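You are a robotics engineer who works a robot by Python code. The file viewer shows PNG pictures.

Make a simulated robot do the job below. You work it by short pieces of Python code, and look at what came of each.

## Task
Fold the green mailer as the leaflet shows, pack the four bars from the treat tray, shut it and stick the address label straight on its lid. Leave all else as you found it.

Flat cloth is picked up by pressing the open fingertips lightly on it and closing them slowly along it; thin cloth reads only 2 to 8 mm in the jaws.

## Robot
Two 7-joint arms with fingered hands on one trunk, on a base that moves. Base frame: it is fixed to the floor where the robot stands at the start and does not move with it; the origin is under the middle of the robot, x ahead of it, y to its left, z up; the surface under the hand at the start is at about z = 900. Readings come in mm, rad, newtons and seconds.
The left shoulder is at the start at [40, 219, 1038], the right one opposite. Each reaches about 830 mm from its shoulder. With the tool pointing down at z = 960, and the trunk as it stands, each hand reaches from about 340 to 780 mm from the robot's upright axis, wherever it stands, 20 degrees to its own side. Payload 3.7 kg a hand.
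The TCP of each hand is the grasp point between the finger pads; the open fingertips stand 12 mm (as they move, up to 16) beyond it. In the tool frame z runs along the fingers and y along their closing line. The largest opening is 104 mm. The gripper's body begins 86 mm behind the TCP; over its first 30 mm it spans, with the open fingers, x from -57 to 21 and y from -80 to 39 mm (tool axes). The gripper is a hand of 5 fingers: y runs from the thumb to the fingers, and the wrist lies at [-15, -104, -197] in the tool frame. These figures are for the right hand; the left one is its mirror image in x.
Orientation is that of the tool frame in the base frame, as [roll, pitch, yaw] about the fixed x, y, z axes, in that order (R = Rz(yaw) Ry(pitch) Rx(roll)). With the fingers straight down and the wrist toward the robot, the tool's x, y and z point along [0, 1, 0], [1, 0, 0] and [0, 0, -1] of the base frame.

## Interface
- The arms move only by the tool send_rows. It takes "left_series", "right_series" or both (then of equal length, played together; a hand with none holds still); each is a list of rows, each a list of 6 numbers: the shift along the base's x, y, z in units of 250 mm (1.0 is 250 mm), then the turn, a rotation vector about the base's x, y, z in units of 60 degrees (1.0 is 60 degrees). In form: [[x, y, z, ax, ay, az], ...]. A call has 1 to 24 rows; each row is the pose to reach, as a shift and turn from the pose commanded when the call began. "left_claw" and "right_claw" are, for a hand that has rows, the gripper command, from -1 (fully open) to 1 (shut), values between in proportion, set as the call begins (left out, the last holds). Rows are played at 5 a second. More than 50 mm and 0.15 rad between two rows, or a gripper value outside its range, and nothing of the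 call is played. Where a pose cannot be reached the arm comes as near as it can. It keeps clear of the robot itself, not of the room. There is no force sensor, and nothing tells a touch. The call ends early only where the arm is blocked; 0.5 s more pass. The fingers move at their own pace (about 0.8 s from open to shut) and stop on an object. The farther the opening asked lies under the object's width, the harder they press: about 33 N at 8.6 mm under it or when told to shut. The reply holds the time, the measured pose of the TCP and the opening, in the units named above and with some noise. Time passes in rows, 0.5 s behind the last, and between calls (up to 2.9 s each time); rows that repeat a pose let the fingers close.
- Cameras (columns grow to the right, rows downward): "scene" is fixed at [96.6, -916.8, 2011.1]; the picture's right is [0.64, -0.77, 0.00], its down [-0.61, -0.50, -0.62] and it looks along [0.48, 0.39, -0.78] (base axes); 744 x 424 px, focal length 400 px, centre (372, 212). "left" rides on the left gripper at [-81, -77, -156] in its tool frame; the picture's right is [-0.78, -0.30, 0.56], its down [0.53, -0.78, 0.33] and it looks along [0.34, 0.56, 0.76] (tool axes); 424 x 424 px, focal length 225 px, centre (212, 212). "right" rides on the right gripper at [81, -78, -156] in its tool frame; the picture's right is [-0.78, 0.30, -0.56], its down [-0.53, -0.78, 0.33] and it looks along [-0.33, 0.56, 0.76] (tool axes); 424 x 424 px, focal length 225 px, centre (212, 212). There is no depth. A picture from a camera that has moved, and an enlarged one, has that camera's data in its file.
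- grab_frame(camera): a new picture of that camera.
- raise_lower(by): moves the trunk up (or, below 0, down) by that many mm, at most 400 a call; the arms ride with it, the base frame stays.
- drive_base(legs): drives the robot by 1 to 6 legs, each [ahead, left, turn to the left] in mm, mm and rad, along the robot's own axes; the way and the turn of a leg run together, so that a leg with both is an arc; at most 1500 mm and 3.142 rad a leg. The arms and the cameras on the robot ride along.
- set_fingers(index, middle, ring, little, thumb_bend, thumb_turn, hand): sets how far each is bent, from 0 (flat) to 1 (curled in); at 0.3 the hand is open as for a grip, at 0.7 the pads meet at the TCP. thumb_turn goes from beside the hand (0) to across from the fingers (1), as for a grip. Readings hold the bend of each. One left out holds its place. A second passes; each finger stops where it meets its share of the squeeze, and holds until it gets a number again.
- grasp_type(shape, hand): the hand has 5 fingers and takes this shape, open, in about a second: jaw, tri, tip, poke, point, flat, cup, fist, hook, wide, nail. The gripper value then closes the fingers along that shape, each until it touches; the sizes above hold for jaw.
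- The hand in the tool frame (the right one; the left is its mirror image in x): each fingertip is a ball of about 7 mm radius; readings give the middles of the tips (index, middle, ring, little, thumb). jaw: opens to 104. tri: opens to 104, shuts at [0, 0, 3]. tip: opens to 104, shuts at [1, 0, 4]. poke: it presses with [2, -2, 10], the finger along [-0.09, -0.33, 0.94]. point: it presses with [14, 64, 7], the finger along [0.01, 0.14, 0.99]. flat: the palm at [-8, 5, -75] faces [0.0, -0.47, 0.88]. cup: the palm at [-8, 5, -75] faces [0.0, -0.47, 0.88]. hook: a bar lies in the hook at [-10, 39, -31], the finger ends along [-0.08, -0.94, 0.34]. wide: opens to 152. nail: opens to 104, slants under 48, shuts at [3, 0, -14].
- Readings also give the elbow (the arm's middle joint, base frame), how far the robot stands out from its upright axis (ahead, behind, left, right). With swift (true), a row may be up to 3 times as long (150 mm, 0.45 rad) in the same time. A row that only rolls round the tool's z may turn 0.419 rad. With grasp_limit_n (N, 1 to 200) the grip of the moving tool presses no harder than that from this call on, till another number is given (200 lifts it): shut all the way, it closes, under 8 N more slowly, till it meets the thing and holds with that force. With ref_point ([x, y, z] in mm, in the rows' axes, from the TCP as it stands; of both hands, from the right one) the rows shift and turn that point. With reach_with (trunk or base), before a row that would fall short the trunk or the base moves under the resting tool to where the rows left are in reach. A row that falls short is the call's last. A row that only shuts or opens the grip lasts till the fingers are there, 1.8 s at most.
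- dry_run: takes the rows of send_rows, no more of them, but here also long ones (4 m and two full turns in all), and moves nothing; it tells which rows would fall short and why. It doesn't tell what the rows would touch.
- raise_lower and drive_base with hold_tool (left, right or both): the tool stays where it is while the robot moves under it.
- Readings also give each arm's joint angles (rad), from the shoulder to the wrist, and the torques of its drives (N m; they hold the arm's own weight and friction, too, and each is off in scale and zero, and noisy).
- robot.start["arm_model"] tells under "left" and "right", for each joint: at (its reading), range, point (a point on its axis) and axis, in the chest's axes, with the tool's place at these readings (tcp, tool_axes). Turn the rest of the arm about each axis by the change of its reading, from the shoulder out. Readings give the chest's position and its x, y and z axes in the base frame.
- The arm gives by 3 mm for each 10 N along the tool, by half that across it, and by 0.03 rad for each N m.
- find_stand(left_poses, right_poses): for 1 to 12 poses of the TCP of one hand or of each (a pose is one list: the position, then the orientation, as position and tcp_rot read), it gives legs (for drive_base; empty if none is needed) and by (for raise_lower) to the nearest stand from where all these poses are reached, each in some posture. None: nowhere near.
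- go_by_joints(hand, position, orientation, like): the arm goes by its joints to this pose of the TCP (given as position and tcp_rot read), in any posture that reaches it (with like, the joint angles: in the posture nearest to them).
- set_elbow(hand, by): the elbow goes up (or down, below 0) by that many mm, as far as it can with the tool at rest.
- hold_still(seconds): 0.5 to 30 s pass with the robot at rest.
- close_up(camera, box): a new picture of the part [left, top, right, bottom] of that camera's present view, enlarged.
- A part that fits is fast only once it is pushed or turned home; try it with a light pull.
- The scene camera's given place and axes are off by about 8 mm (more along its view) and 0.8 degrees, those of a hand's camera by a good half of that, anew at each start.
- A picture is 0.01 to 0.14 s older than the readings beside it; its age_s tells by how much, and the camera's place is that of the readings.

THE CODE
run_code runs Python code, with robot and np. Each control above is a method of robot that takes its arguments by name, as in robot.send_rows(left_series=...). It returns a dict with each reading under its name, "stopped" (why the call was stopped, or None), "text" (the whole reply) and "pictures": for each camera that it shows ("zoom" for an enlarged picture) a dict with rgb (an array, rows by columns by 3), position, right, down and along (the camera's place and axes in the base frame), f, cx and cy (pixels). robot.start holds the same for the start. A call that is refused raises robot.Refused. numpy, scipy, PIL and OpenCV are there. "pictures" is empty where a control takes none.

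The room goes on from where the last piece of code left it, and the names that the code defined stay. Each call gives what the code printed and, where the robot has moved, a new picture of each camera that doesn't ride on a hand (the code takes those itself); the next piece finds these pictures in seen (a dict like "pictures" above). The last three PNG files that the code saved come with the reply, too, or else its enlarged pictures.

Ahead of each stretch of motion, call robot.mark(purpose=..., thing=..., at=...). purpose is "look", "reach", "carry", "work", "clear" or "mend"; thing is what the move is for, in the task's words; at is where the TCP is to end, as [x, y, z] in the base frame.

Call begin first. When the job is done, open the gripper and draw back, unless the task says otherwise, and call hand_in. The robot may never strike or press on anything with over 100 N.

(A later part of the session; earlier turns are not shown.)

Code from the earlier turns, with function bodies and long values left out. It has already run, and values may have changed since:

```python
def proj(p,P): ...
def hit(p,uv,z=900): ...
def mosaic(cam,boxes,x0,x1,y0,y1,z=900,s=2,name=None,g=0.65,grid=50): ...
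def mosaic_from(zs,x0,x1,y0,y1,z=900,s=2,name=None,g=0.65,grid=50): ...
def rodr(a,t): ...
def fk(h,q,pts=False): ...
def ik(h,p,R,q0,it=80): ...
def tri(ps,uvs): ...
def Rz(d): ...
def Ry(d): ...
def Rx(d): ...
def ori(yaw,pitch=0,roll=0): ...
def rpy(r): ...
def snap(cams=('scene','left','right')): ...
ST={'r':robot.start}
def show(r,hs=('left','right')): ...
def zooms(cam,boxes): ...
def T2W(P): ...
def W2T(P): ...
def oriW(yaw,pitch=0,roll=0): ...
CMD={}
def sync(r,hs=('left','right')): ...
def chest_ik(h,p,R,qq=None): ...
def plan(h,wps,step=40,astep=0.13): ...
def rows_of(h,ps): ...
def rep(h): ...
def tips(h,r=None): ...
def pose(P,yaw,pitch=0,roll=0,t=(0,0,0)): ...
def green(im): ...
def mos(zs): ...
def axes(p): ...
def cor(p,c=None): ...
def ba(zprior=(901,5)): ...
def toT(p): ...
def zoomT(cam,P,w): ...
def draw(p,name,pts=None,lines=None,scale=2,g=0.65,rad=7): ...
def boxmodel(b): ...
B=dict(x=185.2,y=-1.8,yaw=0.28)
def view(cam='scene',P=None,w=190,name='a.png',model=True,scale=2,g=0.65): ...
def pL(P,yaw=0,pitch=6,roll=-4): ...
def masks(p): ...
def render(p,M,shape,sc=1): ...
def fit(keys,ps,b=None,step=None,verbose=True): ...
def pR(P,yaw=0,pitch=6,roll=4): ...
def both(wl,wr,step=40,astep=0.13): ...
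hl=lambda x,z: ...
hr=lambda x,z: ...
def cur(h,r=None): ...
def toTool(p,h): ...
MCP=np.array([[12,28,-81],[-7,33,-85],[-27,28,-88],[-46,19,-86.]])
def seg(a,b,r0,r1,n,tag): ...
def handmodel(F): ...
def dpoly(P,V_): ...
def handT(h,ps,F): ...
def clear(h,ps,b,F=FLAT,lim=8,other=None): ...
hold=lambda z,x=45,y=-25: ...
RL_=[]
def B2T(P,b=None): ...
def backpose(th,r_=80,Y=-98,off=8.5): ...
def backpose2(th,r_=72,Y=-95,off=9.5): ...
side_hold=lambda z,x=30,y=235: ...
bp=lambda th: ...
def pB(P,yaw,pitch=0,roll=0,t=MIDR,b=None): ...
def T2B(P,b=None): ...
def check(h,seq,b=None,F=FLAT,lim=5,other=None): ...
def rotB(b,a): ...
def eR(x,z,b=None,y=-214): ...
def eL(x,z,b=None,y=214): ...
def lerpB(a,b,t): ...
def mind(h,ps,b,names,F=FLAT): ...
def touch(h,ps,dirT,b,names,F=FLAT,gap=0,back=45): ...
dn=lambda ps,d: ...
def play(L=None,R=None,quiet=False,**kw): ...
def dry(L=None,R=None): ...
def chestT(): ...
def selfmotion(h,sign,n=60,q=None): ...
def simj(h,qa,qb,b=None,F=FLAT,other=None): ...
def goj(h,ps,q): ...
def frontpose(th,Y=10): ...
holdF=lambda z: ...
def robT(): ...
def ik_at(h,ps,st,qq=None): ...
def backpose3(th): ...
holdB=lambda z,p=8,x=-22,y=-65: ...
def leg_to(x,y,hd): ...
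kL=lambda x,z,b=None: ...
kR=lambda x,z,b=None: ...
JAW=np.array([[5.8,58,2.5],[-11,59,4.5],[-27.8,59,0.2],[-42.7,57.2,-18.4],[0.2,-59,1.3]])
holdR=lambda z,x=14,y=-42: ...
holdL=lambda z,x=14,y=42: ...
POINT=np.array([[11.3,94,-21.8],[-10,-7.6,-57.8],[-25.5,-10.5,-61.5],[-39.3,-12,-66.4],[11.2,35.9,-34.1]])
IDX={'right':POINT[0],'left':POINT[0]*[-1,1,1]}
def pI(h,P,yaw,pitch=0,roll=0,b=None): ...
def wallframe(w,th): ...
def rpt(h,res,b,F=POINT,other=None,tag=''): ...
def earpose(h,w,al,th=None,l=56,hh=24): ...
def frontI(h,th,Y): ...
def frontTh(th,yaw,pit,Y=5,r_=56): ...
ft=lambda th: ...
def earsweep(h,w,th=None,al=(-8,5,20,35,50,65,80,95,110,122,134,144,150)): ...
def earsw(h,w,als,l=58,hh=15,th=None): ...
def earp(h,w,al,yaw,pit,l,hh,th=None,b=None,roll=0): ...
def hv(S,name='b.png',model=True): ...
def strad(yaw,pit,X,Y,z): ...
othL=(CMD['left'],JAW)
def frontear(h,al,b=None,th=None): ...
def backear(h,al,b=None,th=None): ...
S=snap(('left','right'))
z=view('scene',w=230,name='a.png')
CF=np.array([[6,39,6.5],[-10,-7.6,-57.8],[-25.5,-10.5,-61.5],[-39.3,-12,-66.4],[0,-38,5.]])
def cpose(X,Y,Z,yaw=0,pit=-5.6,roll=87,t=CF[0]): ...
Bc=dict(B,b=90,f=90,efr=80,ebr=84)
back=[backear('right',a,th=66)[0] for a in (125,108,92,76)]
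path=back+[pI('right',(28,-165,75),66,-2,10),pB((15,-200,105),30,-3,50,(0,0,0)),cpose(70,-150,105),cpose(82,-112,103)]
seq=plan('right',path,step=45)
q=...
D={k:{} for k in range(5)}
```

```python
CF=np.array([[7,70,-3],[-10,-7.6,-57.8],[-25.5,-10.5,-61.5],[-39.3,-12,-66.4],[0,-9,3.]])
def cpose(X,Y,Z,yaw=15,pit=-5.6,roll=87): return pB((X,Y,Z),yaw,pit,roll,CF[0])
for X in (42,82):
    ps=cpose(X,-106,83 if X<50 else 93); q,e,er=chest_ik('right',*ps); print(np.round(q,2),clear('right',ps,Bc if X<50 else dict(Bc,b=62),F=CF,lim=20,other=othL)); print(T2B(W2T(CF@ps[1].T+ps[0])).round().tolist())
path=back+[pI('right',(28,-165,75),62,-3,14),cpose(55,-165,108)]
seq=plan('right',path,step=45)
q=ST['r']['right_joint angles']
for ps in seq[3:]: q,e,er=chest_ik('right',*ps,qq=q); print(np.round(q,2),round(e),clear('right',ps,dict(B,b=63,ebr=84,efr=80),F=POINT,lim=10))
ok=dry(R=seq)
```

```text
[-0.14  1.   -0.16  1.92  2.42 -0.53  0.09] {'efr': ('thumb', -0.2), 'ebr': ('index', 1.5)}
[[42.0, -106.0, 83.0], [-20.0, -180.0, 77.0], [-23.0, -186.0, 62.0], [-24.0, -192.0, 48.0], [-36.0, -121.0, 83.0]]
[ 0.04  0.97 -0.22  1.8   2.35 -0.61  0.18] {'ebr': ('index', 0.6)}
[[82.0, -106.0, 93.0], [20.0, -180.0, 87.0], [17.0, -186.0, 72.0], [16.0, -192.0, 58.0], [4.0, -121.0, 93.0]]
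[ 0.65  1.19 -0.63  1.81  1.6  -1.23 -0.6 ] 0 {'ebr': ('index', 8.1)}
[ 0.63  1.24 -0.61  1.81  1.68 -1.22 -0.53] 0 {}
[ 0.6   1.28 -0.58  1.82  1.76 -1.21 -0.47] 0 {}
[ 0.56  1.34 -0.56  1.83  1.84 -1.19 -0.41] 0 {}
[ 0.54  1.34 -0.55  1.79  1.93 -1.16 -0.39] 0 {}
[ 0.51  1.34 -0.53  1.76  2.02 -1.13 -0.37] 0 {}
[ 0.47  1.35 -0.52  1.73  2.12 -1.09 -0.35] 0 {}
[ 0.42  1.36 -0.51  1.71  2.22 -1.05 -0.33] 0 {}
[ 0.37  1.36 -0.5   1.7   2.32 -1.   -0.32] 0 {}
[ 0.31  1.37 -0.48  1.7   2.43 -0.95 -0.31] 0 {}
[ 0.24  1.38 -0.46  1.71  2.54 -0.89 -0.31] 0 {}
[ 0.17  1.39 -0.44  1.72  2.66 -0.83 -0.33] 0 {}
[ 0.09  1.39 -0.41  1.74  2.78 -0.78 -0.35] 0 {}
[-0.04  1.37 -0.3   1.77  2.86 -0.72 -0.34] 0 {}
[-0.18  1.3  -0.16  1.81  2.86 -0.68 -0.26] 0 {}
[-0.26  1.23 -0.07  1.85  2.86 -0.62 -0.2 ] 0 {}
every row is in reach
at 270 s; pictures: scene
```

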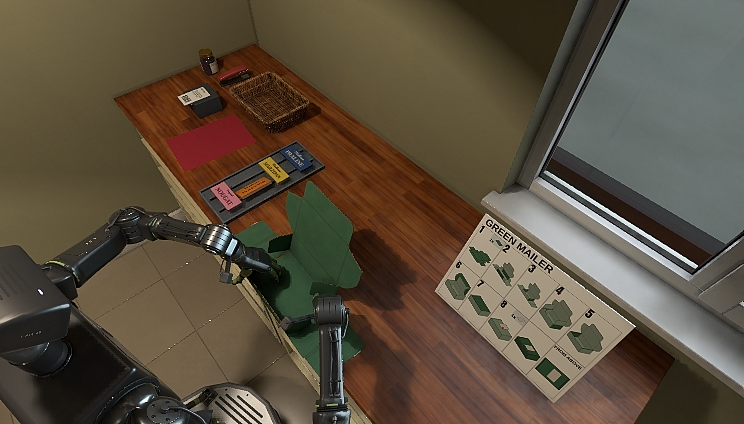

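```python
path=back+[pI('right',(28,-160,80),62,-3,14),cpose(62,-140,110)]
seq=plan('right',path,step=45)
check('right',seq[4:],dict(B,b=63,ebr=84,efr=80),F=POINT,lim=8)
robot.mark(purpose='reach',thing='right ears of the green mailer',at=seq[-1][0].round().tolist())
play(R=seq)
r=robot.set_fingers(index=0.22,thumb_bend=0.69,hand='right'); ST['r']=r
print(r['right_fingertips'],r['right_bend'],W2T(r['right_elbow']))
B.update(ebr=84,efr=80)
S=snap(('left','right'))
z=view('scene',w=230,name='a.png')
fit(['x','y','yaw','b'],[z])
z=view('scene',w=230,name='a.png')
hv(S); print(T2B(tips('right')).round(1))
```

```text
right t 274.4 T [  17.9 -153.4  109.2] err [-1.2  1.1 -0.5] rot [-0.   0.2  0.1] w 45.5 tq [6.45, 9.32, 6.58, 2.46, 0.46, -0.15, -0.16]
   q [-0.141, 1.15, -0.133, 1.876, 2.66, -0.574, -0.023]
[[8.4, 72.9, -3.4], [-10.4, -7.0, -58.4], [-24.3, -9.9, -62.5], [-36.0, -10.4, -67.3], [1.1, -4.5, 0.8]] [0.2, 1.0, 1.0, 1.0, 0.78, 0.99] [-292.67 -512.97  160.  ]
fit 1598 {'x': 31.5, 'y': 0.8, 'yaw': -2.0, 'tilt': 0, 'b': 70.6, 'dr': 0, 'lid': 0, 'f': 89, 'ebl': 78, 'ebr': 84, 'efl': 84, 'efr': 80}
[[  63.4 -138.6  110.2]
 [  -0.4 -213.7  102.6]
 [  -3.3 -219.5   89.3]
 [  -3.4 -225.2   78. ]
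 [ -12.7 -155.2  110.6]]
at 276 s; pictures: scene, a.png, b.png
```

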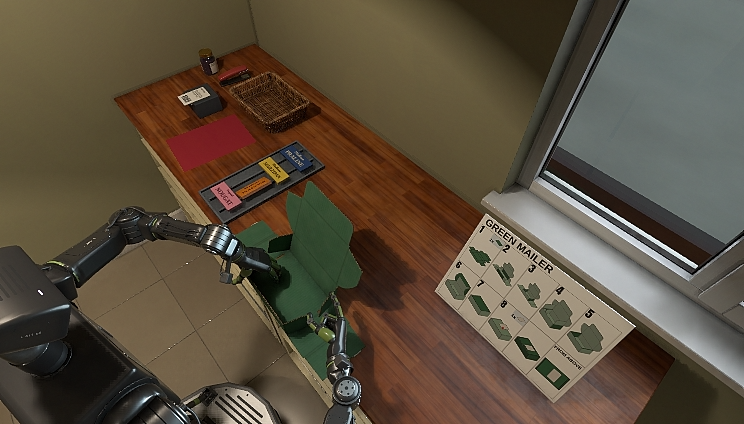

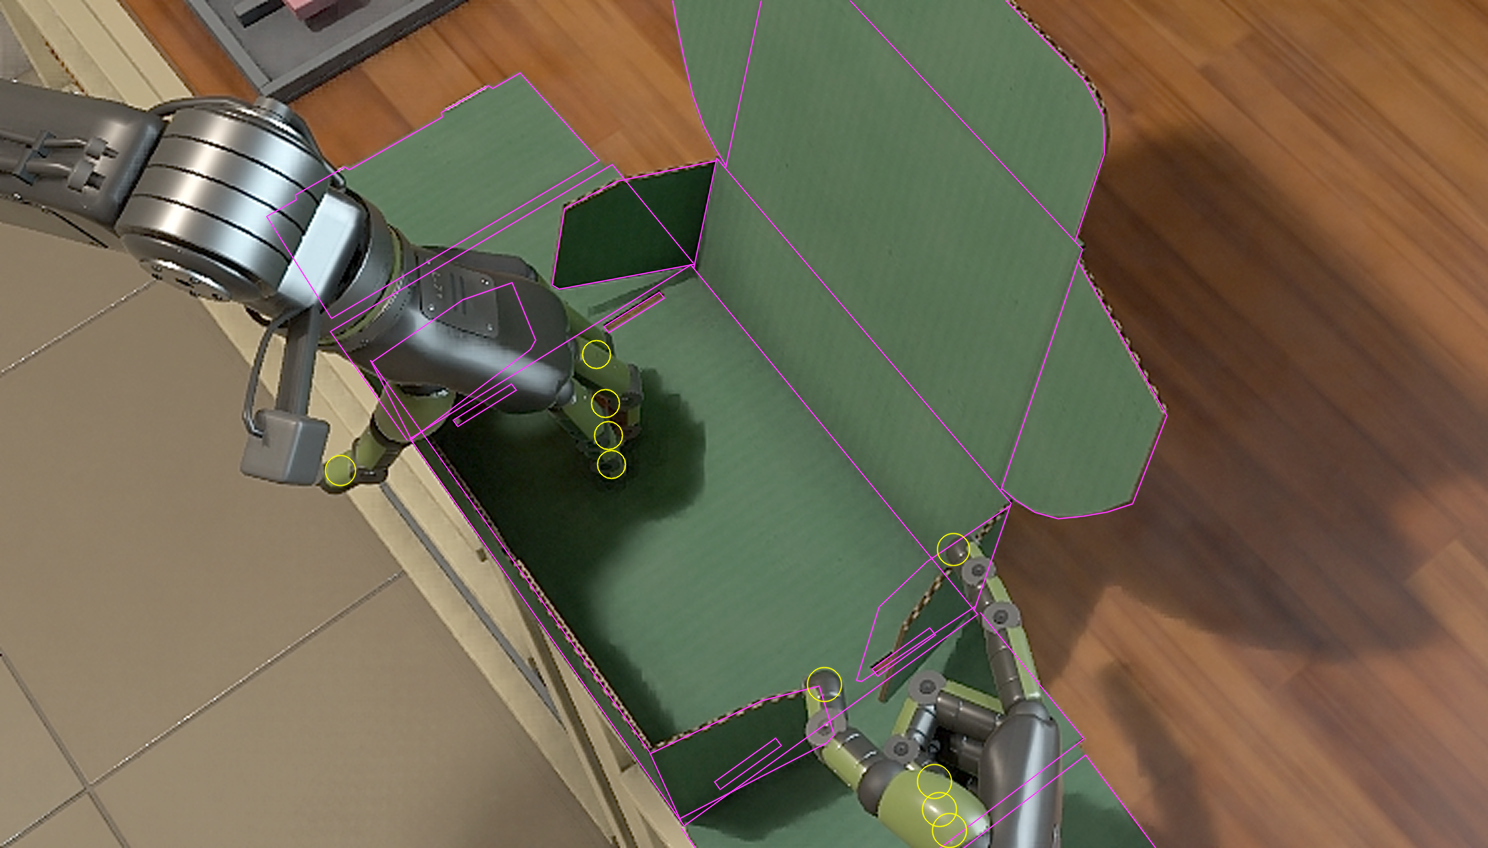

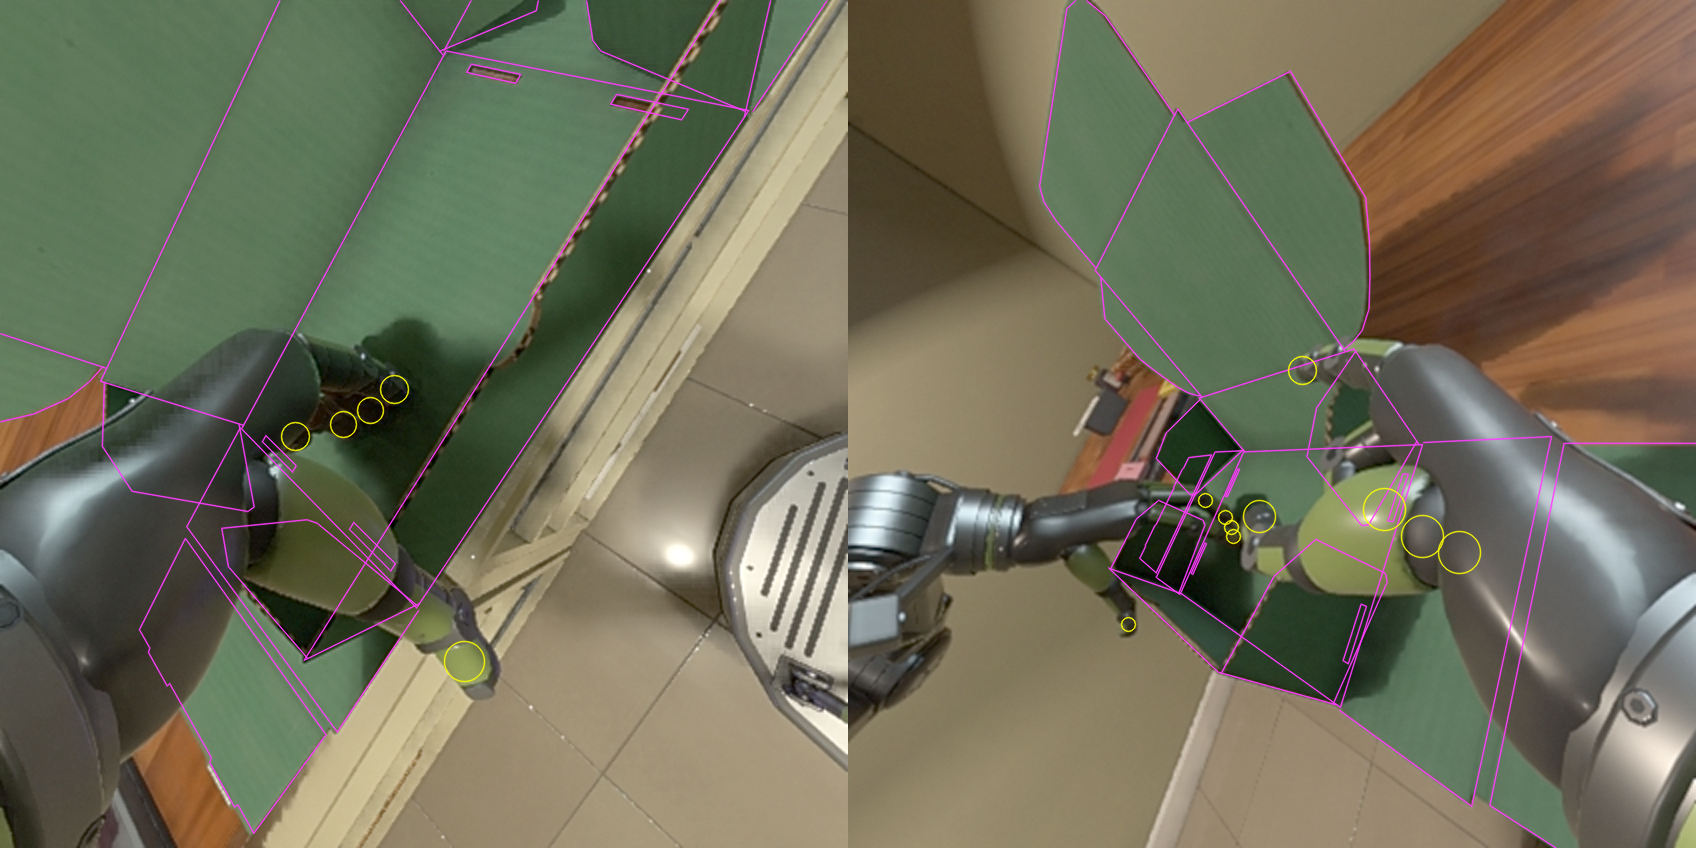

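```python
for nm,uv,zz in (('idx tip',(953,549),110.2),('DIP',(978,570),111),('PIP',(1000,616),112),('th tip',(824,684),110.6),('th IP',(824,728),112),('mid PIP',(927,687),105),('mid DIP',(901,748),104)):
    print(nm,T2B(hit(z,np.array(uv)/2,zz)).round(1))
for al in (72,75,78):
    print(al,(proj(z,boxmodel(dict(B,ebr=al))['ebr'][1:5])*2).round().tolist())
```

```text
idx tip [  63.4 -138.5  110.2]
DIP [  65.7 -153.3  111. ]
PIP [  60.2 -176.4  112. ]
th tip [ -12.9 -154.7  110.6]
th IP [ -23.7 -171.   112. ]
mid PIP [  20. -180.  105.]
mid DIP [  -3.1 -194.3  104. ]
72 [[885.0, 702.0], [882.0, 702.0], [905.0, 629.0], [944.0, 576.0]]
75 [[879.0, 697.0], [875.0, 697.0], [898.0, 624.0], [940.0, 572.0]]
78 [[873.0, 692.0], [868.0, 692.0], [891.0, 618.0], [935.0, 569.0]]
at 276 s; pictures: none, as the robot has not moved
```

```python
CF=np.array(ST['r']['right_fingertips']); B.update(ebr=72,efr=81)
def cpose(X,Y,Z,yaw=15,pit=-6.6,roll=87): return pB((X,Y,Z),yaw,pit,roll,CF[0])
seq=plan('right',[cpose(73,-112,104),cpose(76,-102,96),cpose(73,-102,88.5),cpose(66,-102,87.3),cpose(59,-102,85.8),cpose(52,-102,84),cpose(46,-102,82),cpose(43,-102,79.5),cpose(42,-102,77)])
robot.mark(purpose='work',thing='right ears of the green mailer',at=seq[-1][0].round().tolist())
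play(R=seq)
B.update(b=92,f=92)
S=snap(('left','right'))
z=view('scene',w=230,name='a.png')
fit(['x','y','yaw','b','lid'],[z])
z=view('scene',w=230,name='a.png')
hv(S); print(T2B(tips('right')).round(1))
```

```text
right t 277.9 T [  -3.7 -116.4   78. ] err [-1.5 -0.2  1.1] rot [-0.2 -0.  -0. ] w 67.2 tq [4.83, 7.65, 5.01, 3.26, 0.0, -0.17, -0.1]
   q [-0.143, 1.019, -0.183, 1.936, 2.436, -0.508, 0.079]
fit 1887 {'x': 31.1, 'y': 0.9, 'yaw': -2.1, 'tilt': 0, 'b': 87.5, 'dr': 0, 'lid': 1.1, 'f': 92, 'ebl': 78, 'ebr': 72, 'efl': 84, 'efr': 81}
[[  45.3 -103.2   80.7]
 [ -22.7 -177.2   72.9]
 [ -25.7 -183.2   58.5]
 [ -26.1 -189.    47.2]
 [ -35.8 -119.5   82.9]]
at 278 s; pictures: scene, a.png, b.png
```

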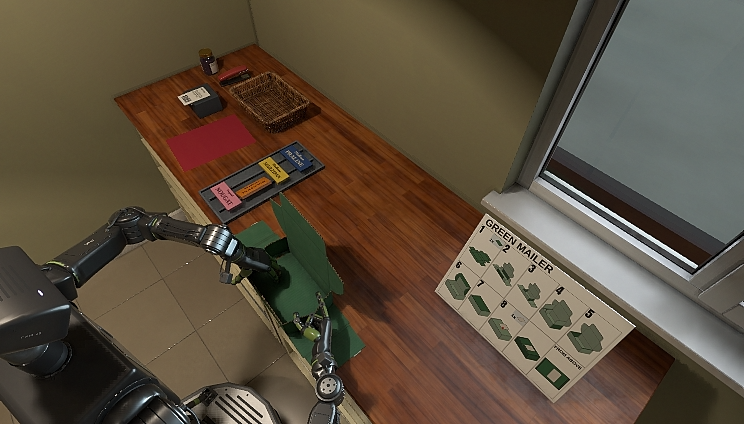

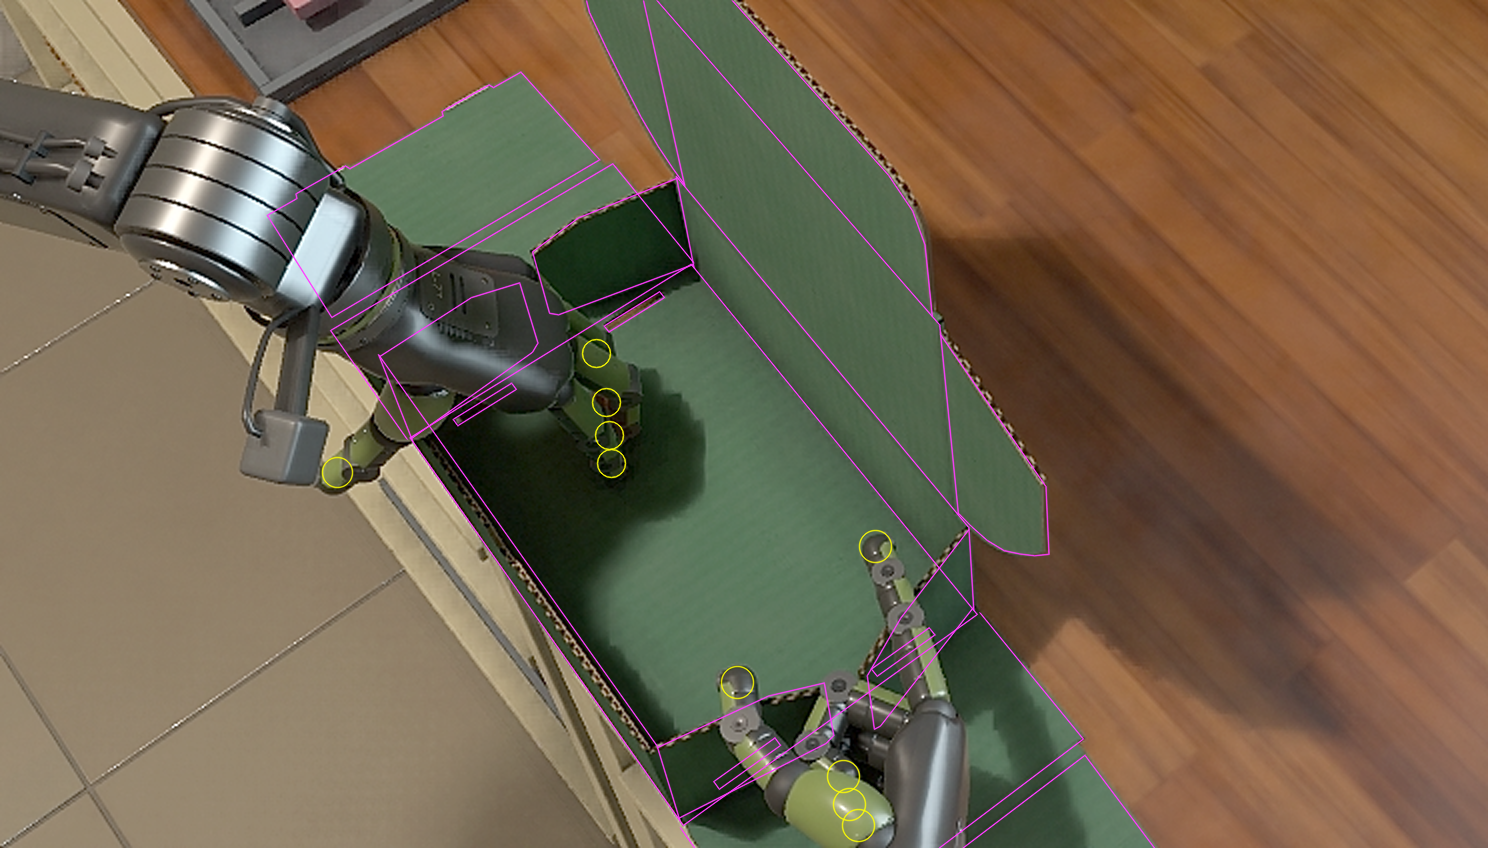

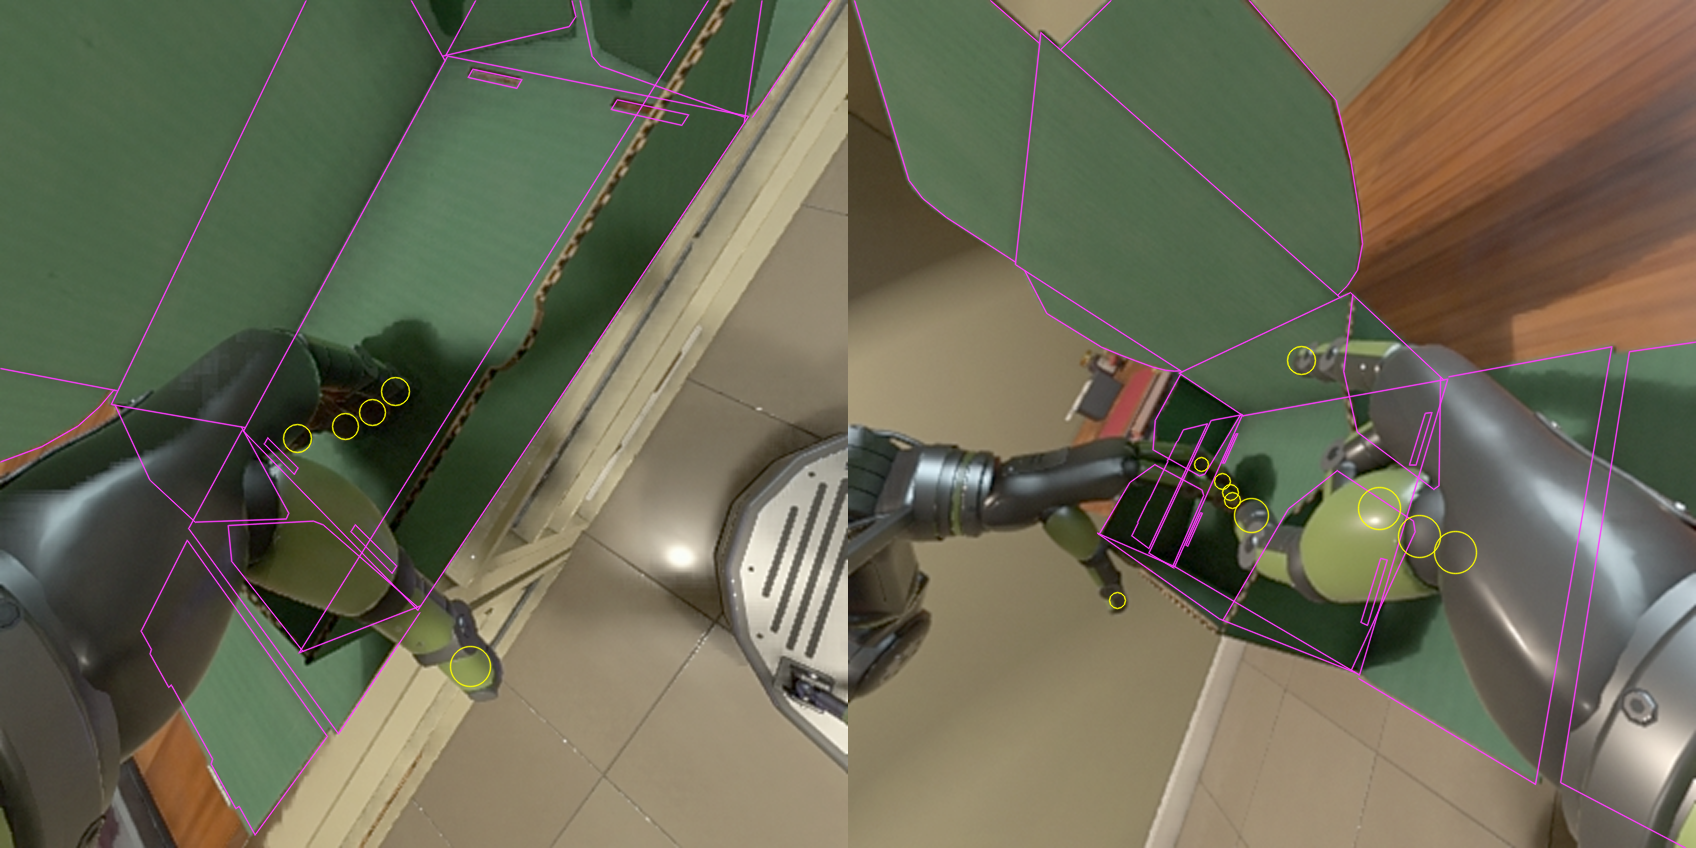

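```python
seq=plan('right',[cpose(42,-94,76.3),cpose(42.5,-86,75.6),cpose(43,-78,75),cpose(43,-77,72)])
robot.mark(purpose='work',thing='right ears of the green mailer',at=seq[-1][0].round().tolist())
play(R=seq)
B.update(b=90,f=90,efr=100,ebr=95,lid=0)
S=snap(('left','right'))
z=view('scene',w=230,name='a.png')
fit(['x','y','yaw','b','lid'],[z])
z=view('scene',w=230,name='a.png')
hv(S); print(T2B(tips('right')).round(1))
```

```text
right t 279.2 T [ -3.9 -91.3  77.7] err [-3.  -0.2  5.8] rot [-0.1  0.1  0.3] w 67.1 tq [1.01, 8.82, -0.63, -0.61, -1.76, 0.15, -0.7]
   q [-0.045, 1.005, -0.297, 1.951, 2.374, -0.438, 0.14]
fit 1850 {'x': 31.3, 'y': 0.3, 'yaw': -2.0, 'tilt': 0, 'b': 79.4, 'dr': 0, 'lid': 0.2, 'f': 90, 'ebl': 78, 'ebr': 95, 'efl': 84, 'efr': 100}
[[  41.2  -77.    79. ]
 [ -24.2 -151.5   72.5]
 [ -27.2 -157.5   58. ]
 [ -26.8 -162.9   45.8]
 [ -37.8  -95.    79.4]]
at 283 s; pictures: scene, a.png, b.png
```

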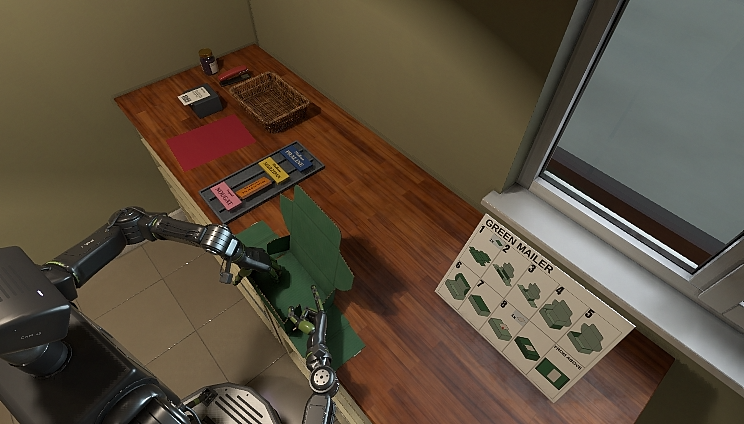

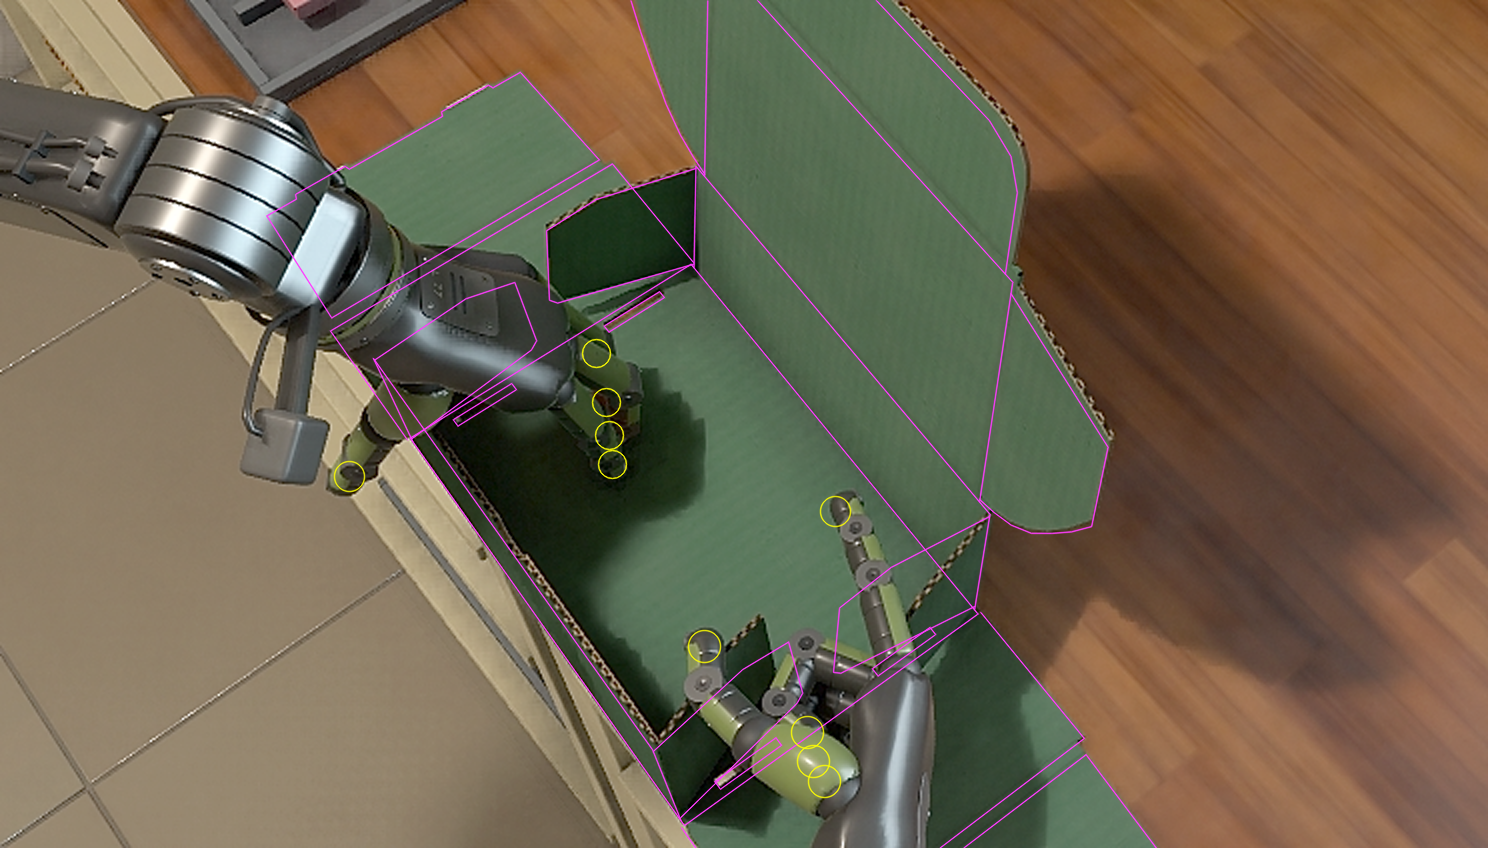

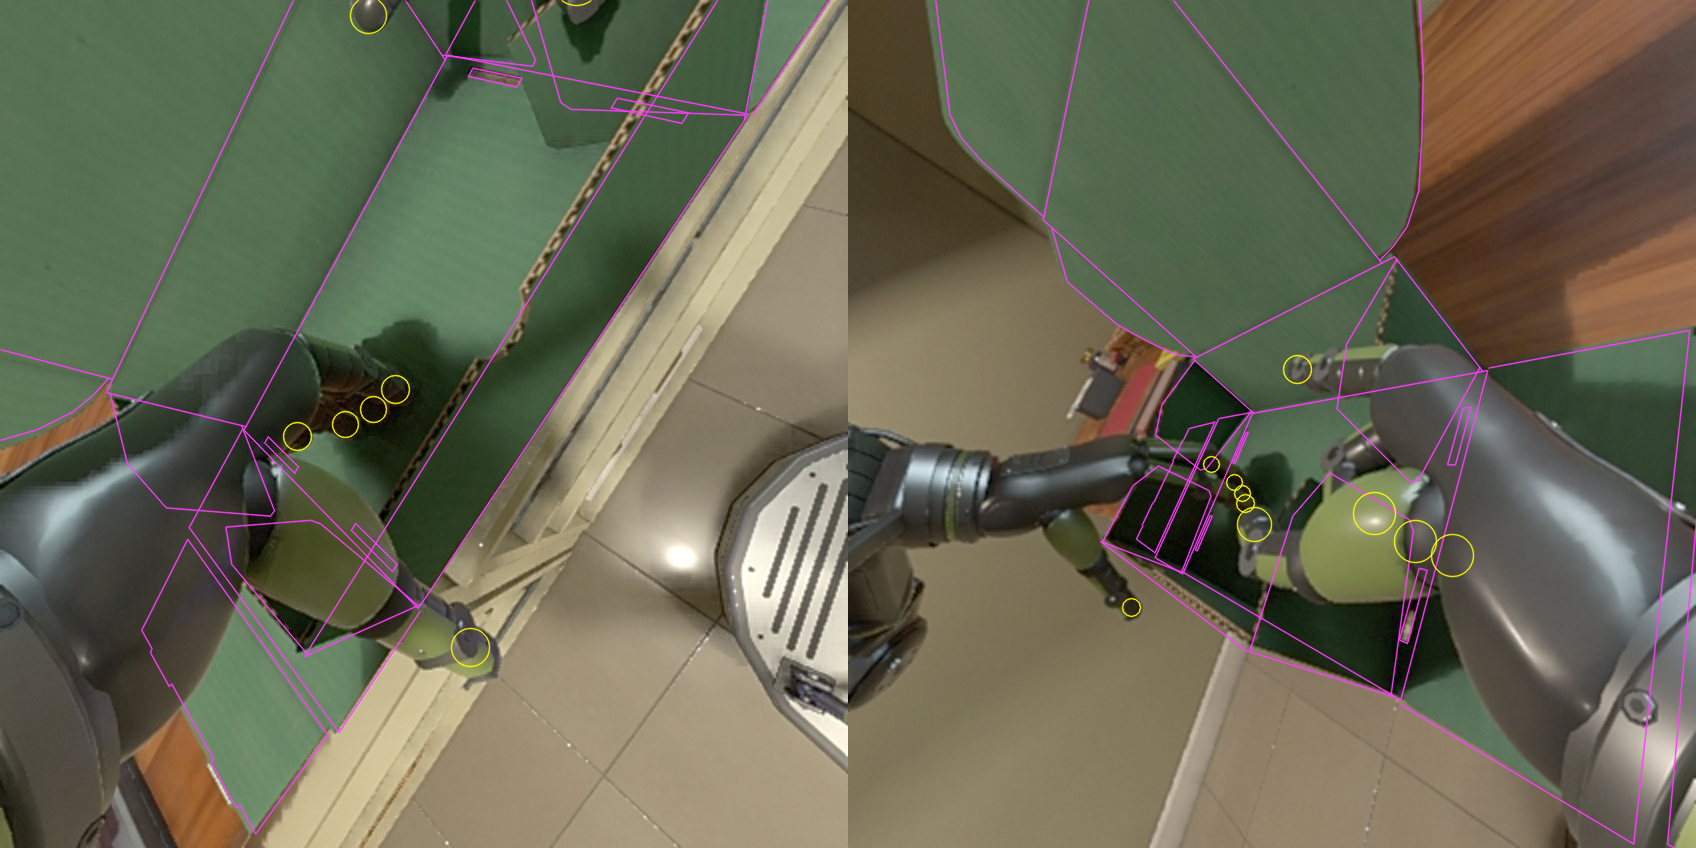

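```python
B.update(efr=118,f=93,ebr=72)
z2=zoomT('scene',B2T((20,-125,70)),110)
draw(z2,'a.png',pts=tips('right'),lines=[boxmodel(B)[k] for k in ('ebr','efr','b','f')])
z3=zoomT('right',B2T((45,-130,78)),150)
draw(z3,'b.png',pts=tips('right'),lines=[boxmodel(B)[k] for k in ('ebr','efr','b','f')])
print(ST['r']['right_joint torques'])
```

```text
[1.01, 8.82, -0.63, -0.61, -1.76, 0.15, -0.7]
at 283 s; pictures: a.png, b.png
```

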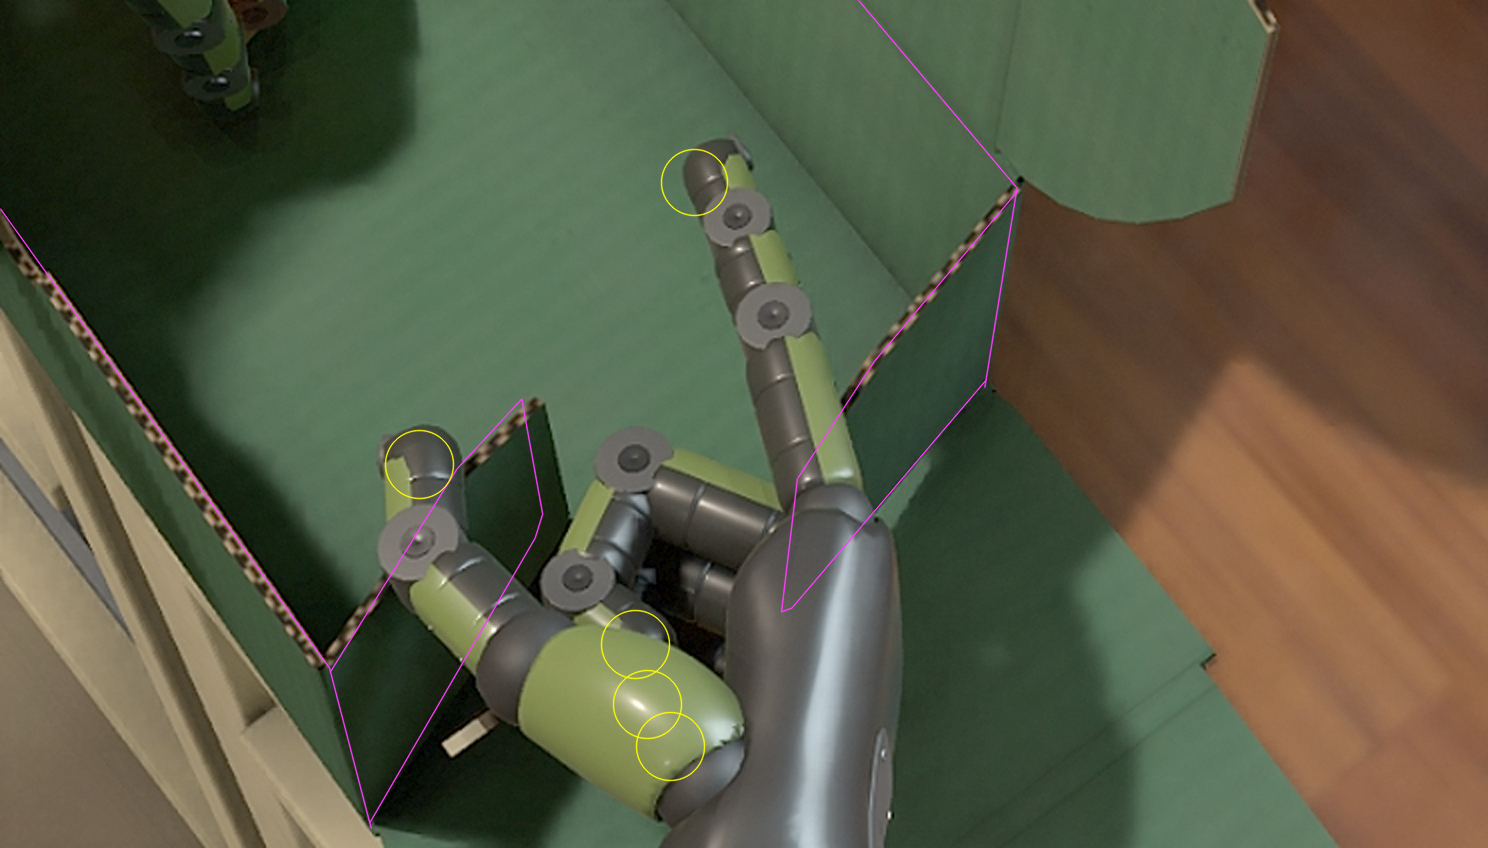

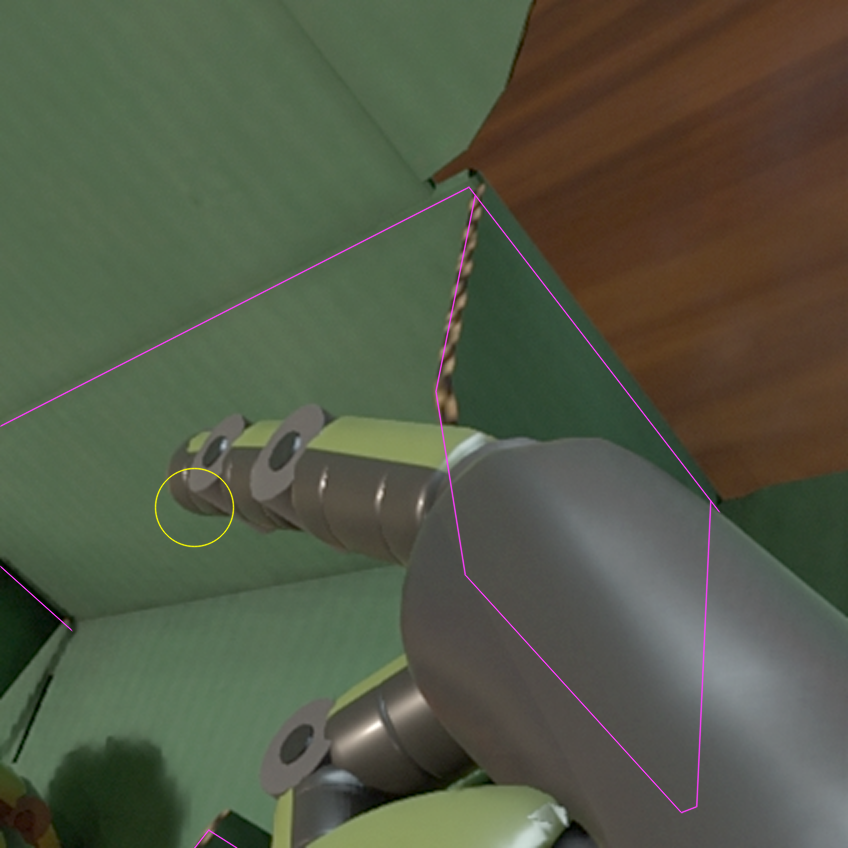

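```python
B.update(b=79,ol=0,il=0)
othR=(CMD['right'],CF)
def sidept(o,i,r,X,off=8,t=1):
    a=np.radians(o); p=np.array([123+78.5*np.cos(a),1+78.5*np.sin(a)]); a2=np.radians(o+i/2); p=p+6.5*np.array([np.cos(a2),np.sin(a2)])
    a3=np.radians(o+i); p=p+r*np.array([np.cos(a3),np.sin(a3)])+off*np.array([np.sin(a3),-np.cos(a3)])
    return np.array([X,t*p[0],p[1]])
out=[strad(-25,-15,-10,60,40),strad(-28,-8,-25,85,105),pB((-95,215,118),-33,10,0,(0,0,0))]
seq=plan('left',out,step=45)
check('left',seq,F=JAW,lim=10,other=othR)
print('ptr',clear('left',seq[-1],B,F=POINT,lim=20), T2B(W2T(seq[-1][0]+seq[-1][1]@IDX['left'])))
x0=T2B((-29.5,238,0))[0]; print(x0)
app=[pI('left',(-92,232,60),35,22),pI('left',(-92,238,-8),35,25),pI('left',(-84,238,-15),35,25),pI('left',(x0,238,-15),35,25)]
LW=[(4,4,30,x0,35,25),(11,9,31,x0+1,35,25),(20,14,32,-58,38,25),(32,21,34,-50,46,24),(45,26,38,-42,56,23),(58,31,42,-34,67,22),(70,35,46,-28,78,22)]
lf=[pI('left',sidept(o,i,r,X),yw,p) for o,i,r,X,yw,p in LW]
q=ST['r']['left_joint angles']
for ps in seq[-1:]+app: q,e,er=chest_ik('left',*ps,qq=q); print(np.round(q,2),round(e),clear('left',ps,B,F=POINT,lim=10))
for w_,ps in zip(LW,lf): q,e,er=chest_ik('left',*ps,qq=q); print(np.round(q,2),round(e),sidept(*w_[:4]).round(),clear('left',ps,dict(B,ol=w_[0],il=w_[1]),F=POINT,lim=10))
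old=CMD['left']; CMD['left']=seq[-1]; seq2=plan('left',app,step=45); CMD['left']=seq2[-1]; seq3=plan('left',lf,step=30); CMD['left']=old
print(len(seq),len(seq2),len(seq3)); dry(L=seq+seq2+seq3)
```

```text
ptr {} [-26.69 157.17 155.79]
-69.0585726489455
[ 1.11  1.06 -1.02  2.12  1.34 -0.99  0.16] 0 {}
[ 0.64  1.4  -1.08  2.05  1.92 -0.31 -0.77] 0 {}
[ 0.34  1.26 -0.92  1.87  2.3  -0.28 -1.34] 0 {}
[ 0.36  1.22 -0.93  1.83  2.28 -0.29 -1.34] 0 {}
[ 0.43  1.19 -0.98  1.8   2.24 -0.3  -1.28] 0 {'il': ('index', 4.5), 'table': ('index', 3.4)}
[ 0.48  1.23 -1.01  1.84  2.21 -0.3  -1.21] 0 [-69. 239.   3.] {'il': ('index', -1.9), 'table': ('index', 3.9)}
[ 0.54  1.26 -1.04  1.88  2.17 -0.29 -1.13] 0 [-68. 238.  21.] {'il': ('index', -1.0)}
[ 0.63  1.24 -1.05  1.85  2.15 -0.39 -1.08] 0 [-58. 234.  42.] {'il': ('index', 0.4)}
[ 0.75  1.18 -1.02  1.77  2.15 -0.62 -1.09] 0 [-50. 221.  69.] {'il': ('index', 0.7)}
[ 0.88  1.06 -1.01  1.64  2.15 -0.87 -1.12] 0 [-42. 202.  95.] {'il': ('index', 0.5)}
[ 1.01  0.91 -1.02  1.48  2.15 -1.11 -1.18] 0 [-34. 175. 116.] {'il': ('index', 0.2)}
[ 1.11  0.73 -1.04  1.29  2.16 -1.3  -1.28] 0 [-28. 146. 128.] {'il': ('index', -0.0)}
6 8 11
every row is in reach
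at 283 s; pictures: scene
```

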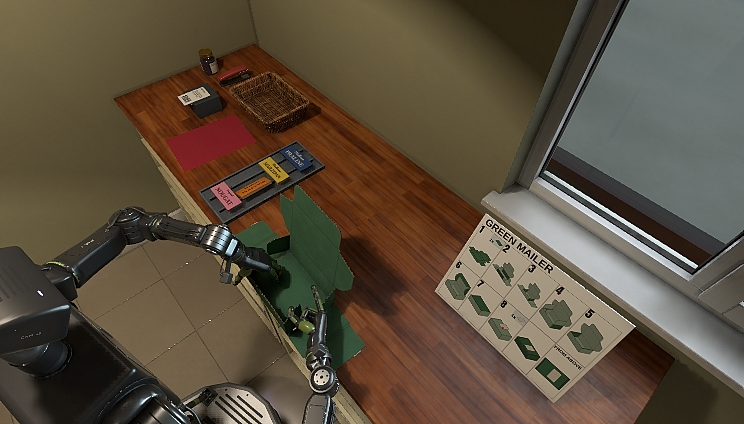

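```python
out=[strad(-25,-15,-10,60,40),strad(-28,-8,-25,85,105),pB((-100,235,105),-38,8,0,(0,0,0))]
seq=plan('left',out,step=45)
check('left',seq[1:],F=JAW,lim=6,other=othR)
robot.mark(purpose='reach',thing='left side wall of the green mailer',at=pI('left',(x0,238,-15),42,19)[0].round().tolist())
play(L=seq)
r=robot.set_fingers(index=0,middle=1,ring=1,little=1,thumb_bend=1,thumb_turn=1,hand='left'); ST['r']=r
z=view('scene',w=260,name='c.png')
fit(['x','y','yaw','b','f'],[z])
x0=T2B((-29.5,238,0))[0]
app=[pI('left',(-94,230,60),42,17),pI('left',(-94,238,-8),42,19),pI('left',(-85,238,-15),42,19),pI('left',(x0,238,-15),42,19)]
seq2=plan('left',app,step=45)
check('left',seq2,F=POINT,lim=10)
if ST['ok'] and dry(L=seq2): play(L=seq2)
S=snap(('left','right'))
z=view('scene',w=260,name='a.png')
hv(S); print(tips('left').round(1))
```

```text
left t 285.1 T [-60.8 237.8 105.6] err [-0.3 -0.8  0.6] rot [ 0.2 -0.2  0. ] w 101.3 tq [10.49, 3.16, 6.66, 1.59, 0.07, 0.76, 0.17]
   q [1.014, 1.072, -0.93, 2.073, 1.44, -1.028, -0.051]
fit 2050 {'x': 31.0, 'y': 0.5, 'yaw': -2.1, 'tilt': 0, 'b': 77.1, 'dr': 0, 'lid': 0.2, 'f': 99.3, 'ebl': 78, 'ebr': 72, 'efl': 84, 'efr': 118, 'ol': 0, 'il': 0}
6 [-80. 306. -66.] {'il': ('index', 2.1), 'table': ('index', 3.4)}  
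every row is in reach
left t 288.3 T [-79.9 304.2 -64.5] err [ 0.3 -1.7  1.7] rot [-0.3 -0.   0.2] w 45.7 tq [8.45, 8.03, 6.03, 3.17, 0.42, 0.49, 0.17]
   q [0.531, 1.175, -0.958, 1.758, 2.028, -0.525, -1.093]
[[-27.8 237.9  -9.2]
 [-91.5 330.5 -12.8]
 [-88.1 345.5 -17.9]
 [-80.4 347.5 -36.1]
 [-70.8 279.6 -19.9]]
at 288 s; pictures: scene, c.png, a.png, b.png
```

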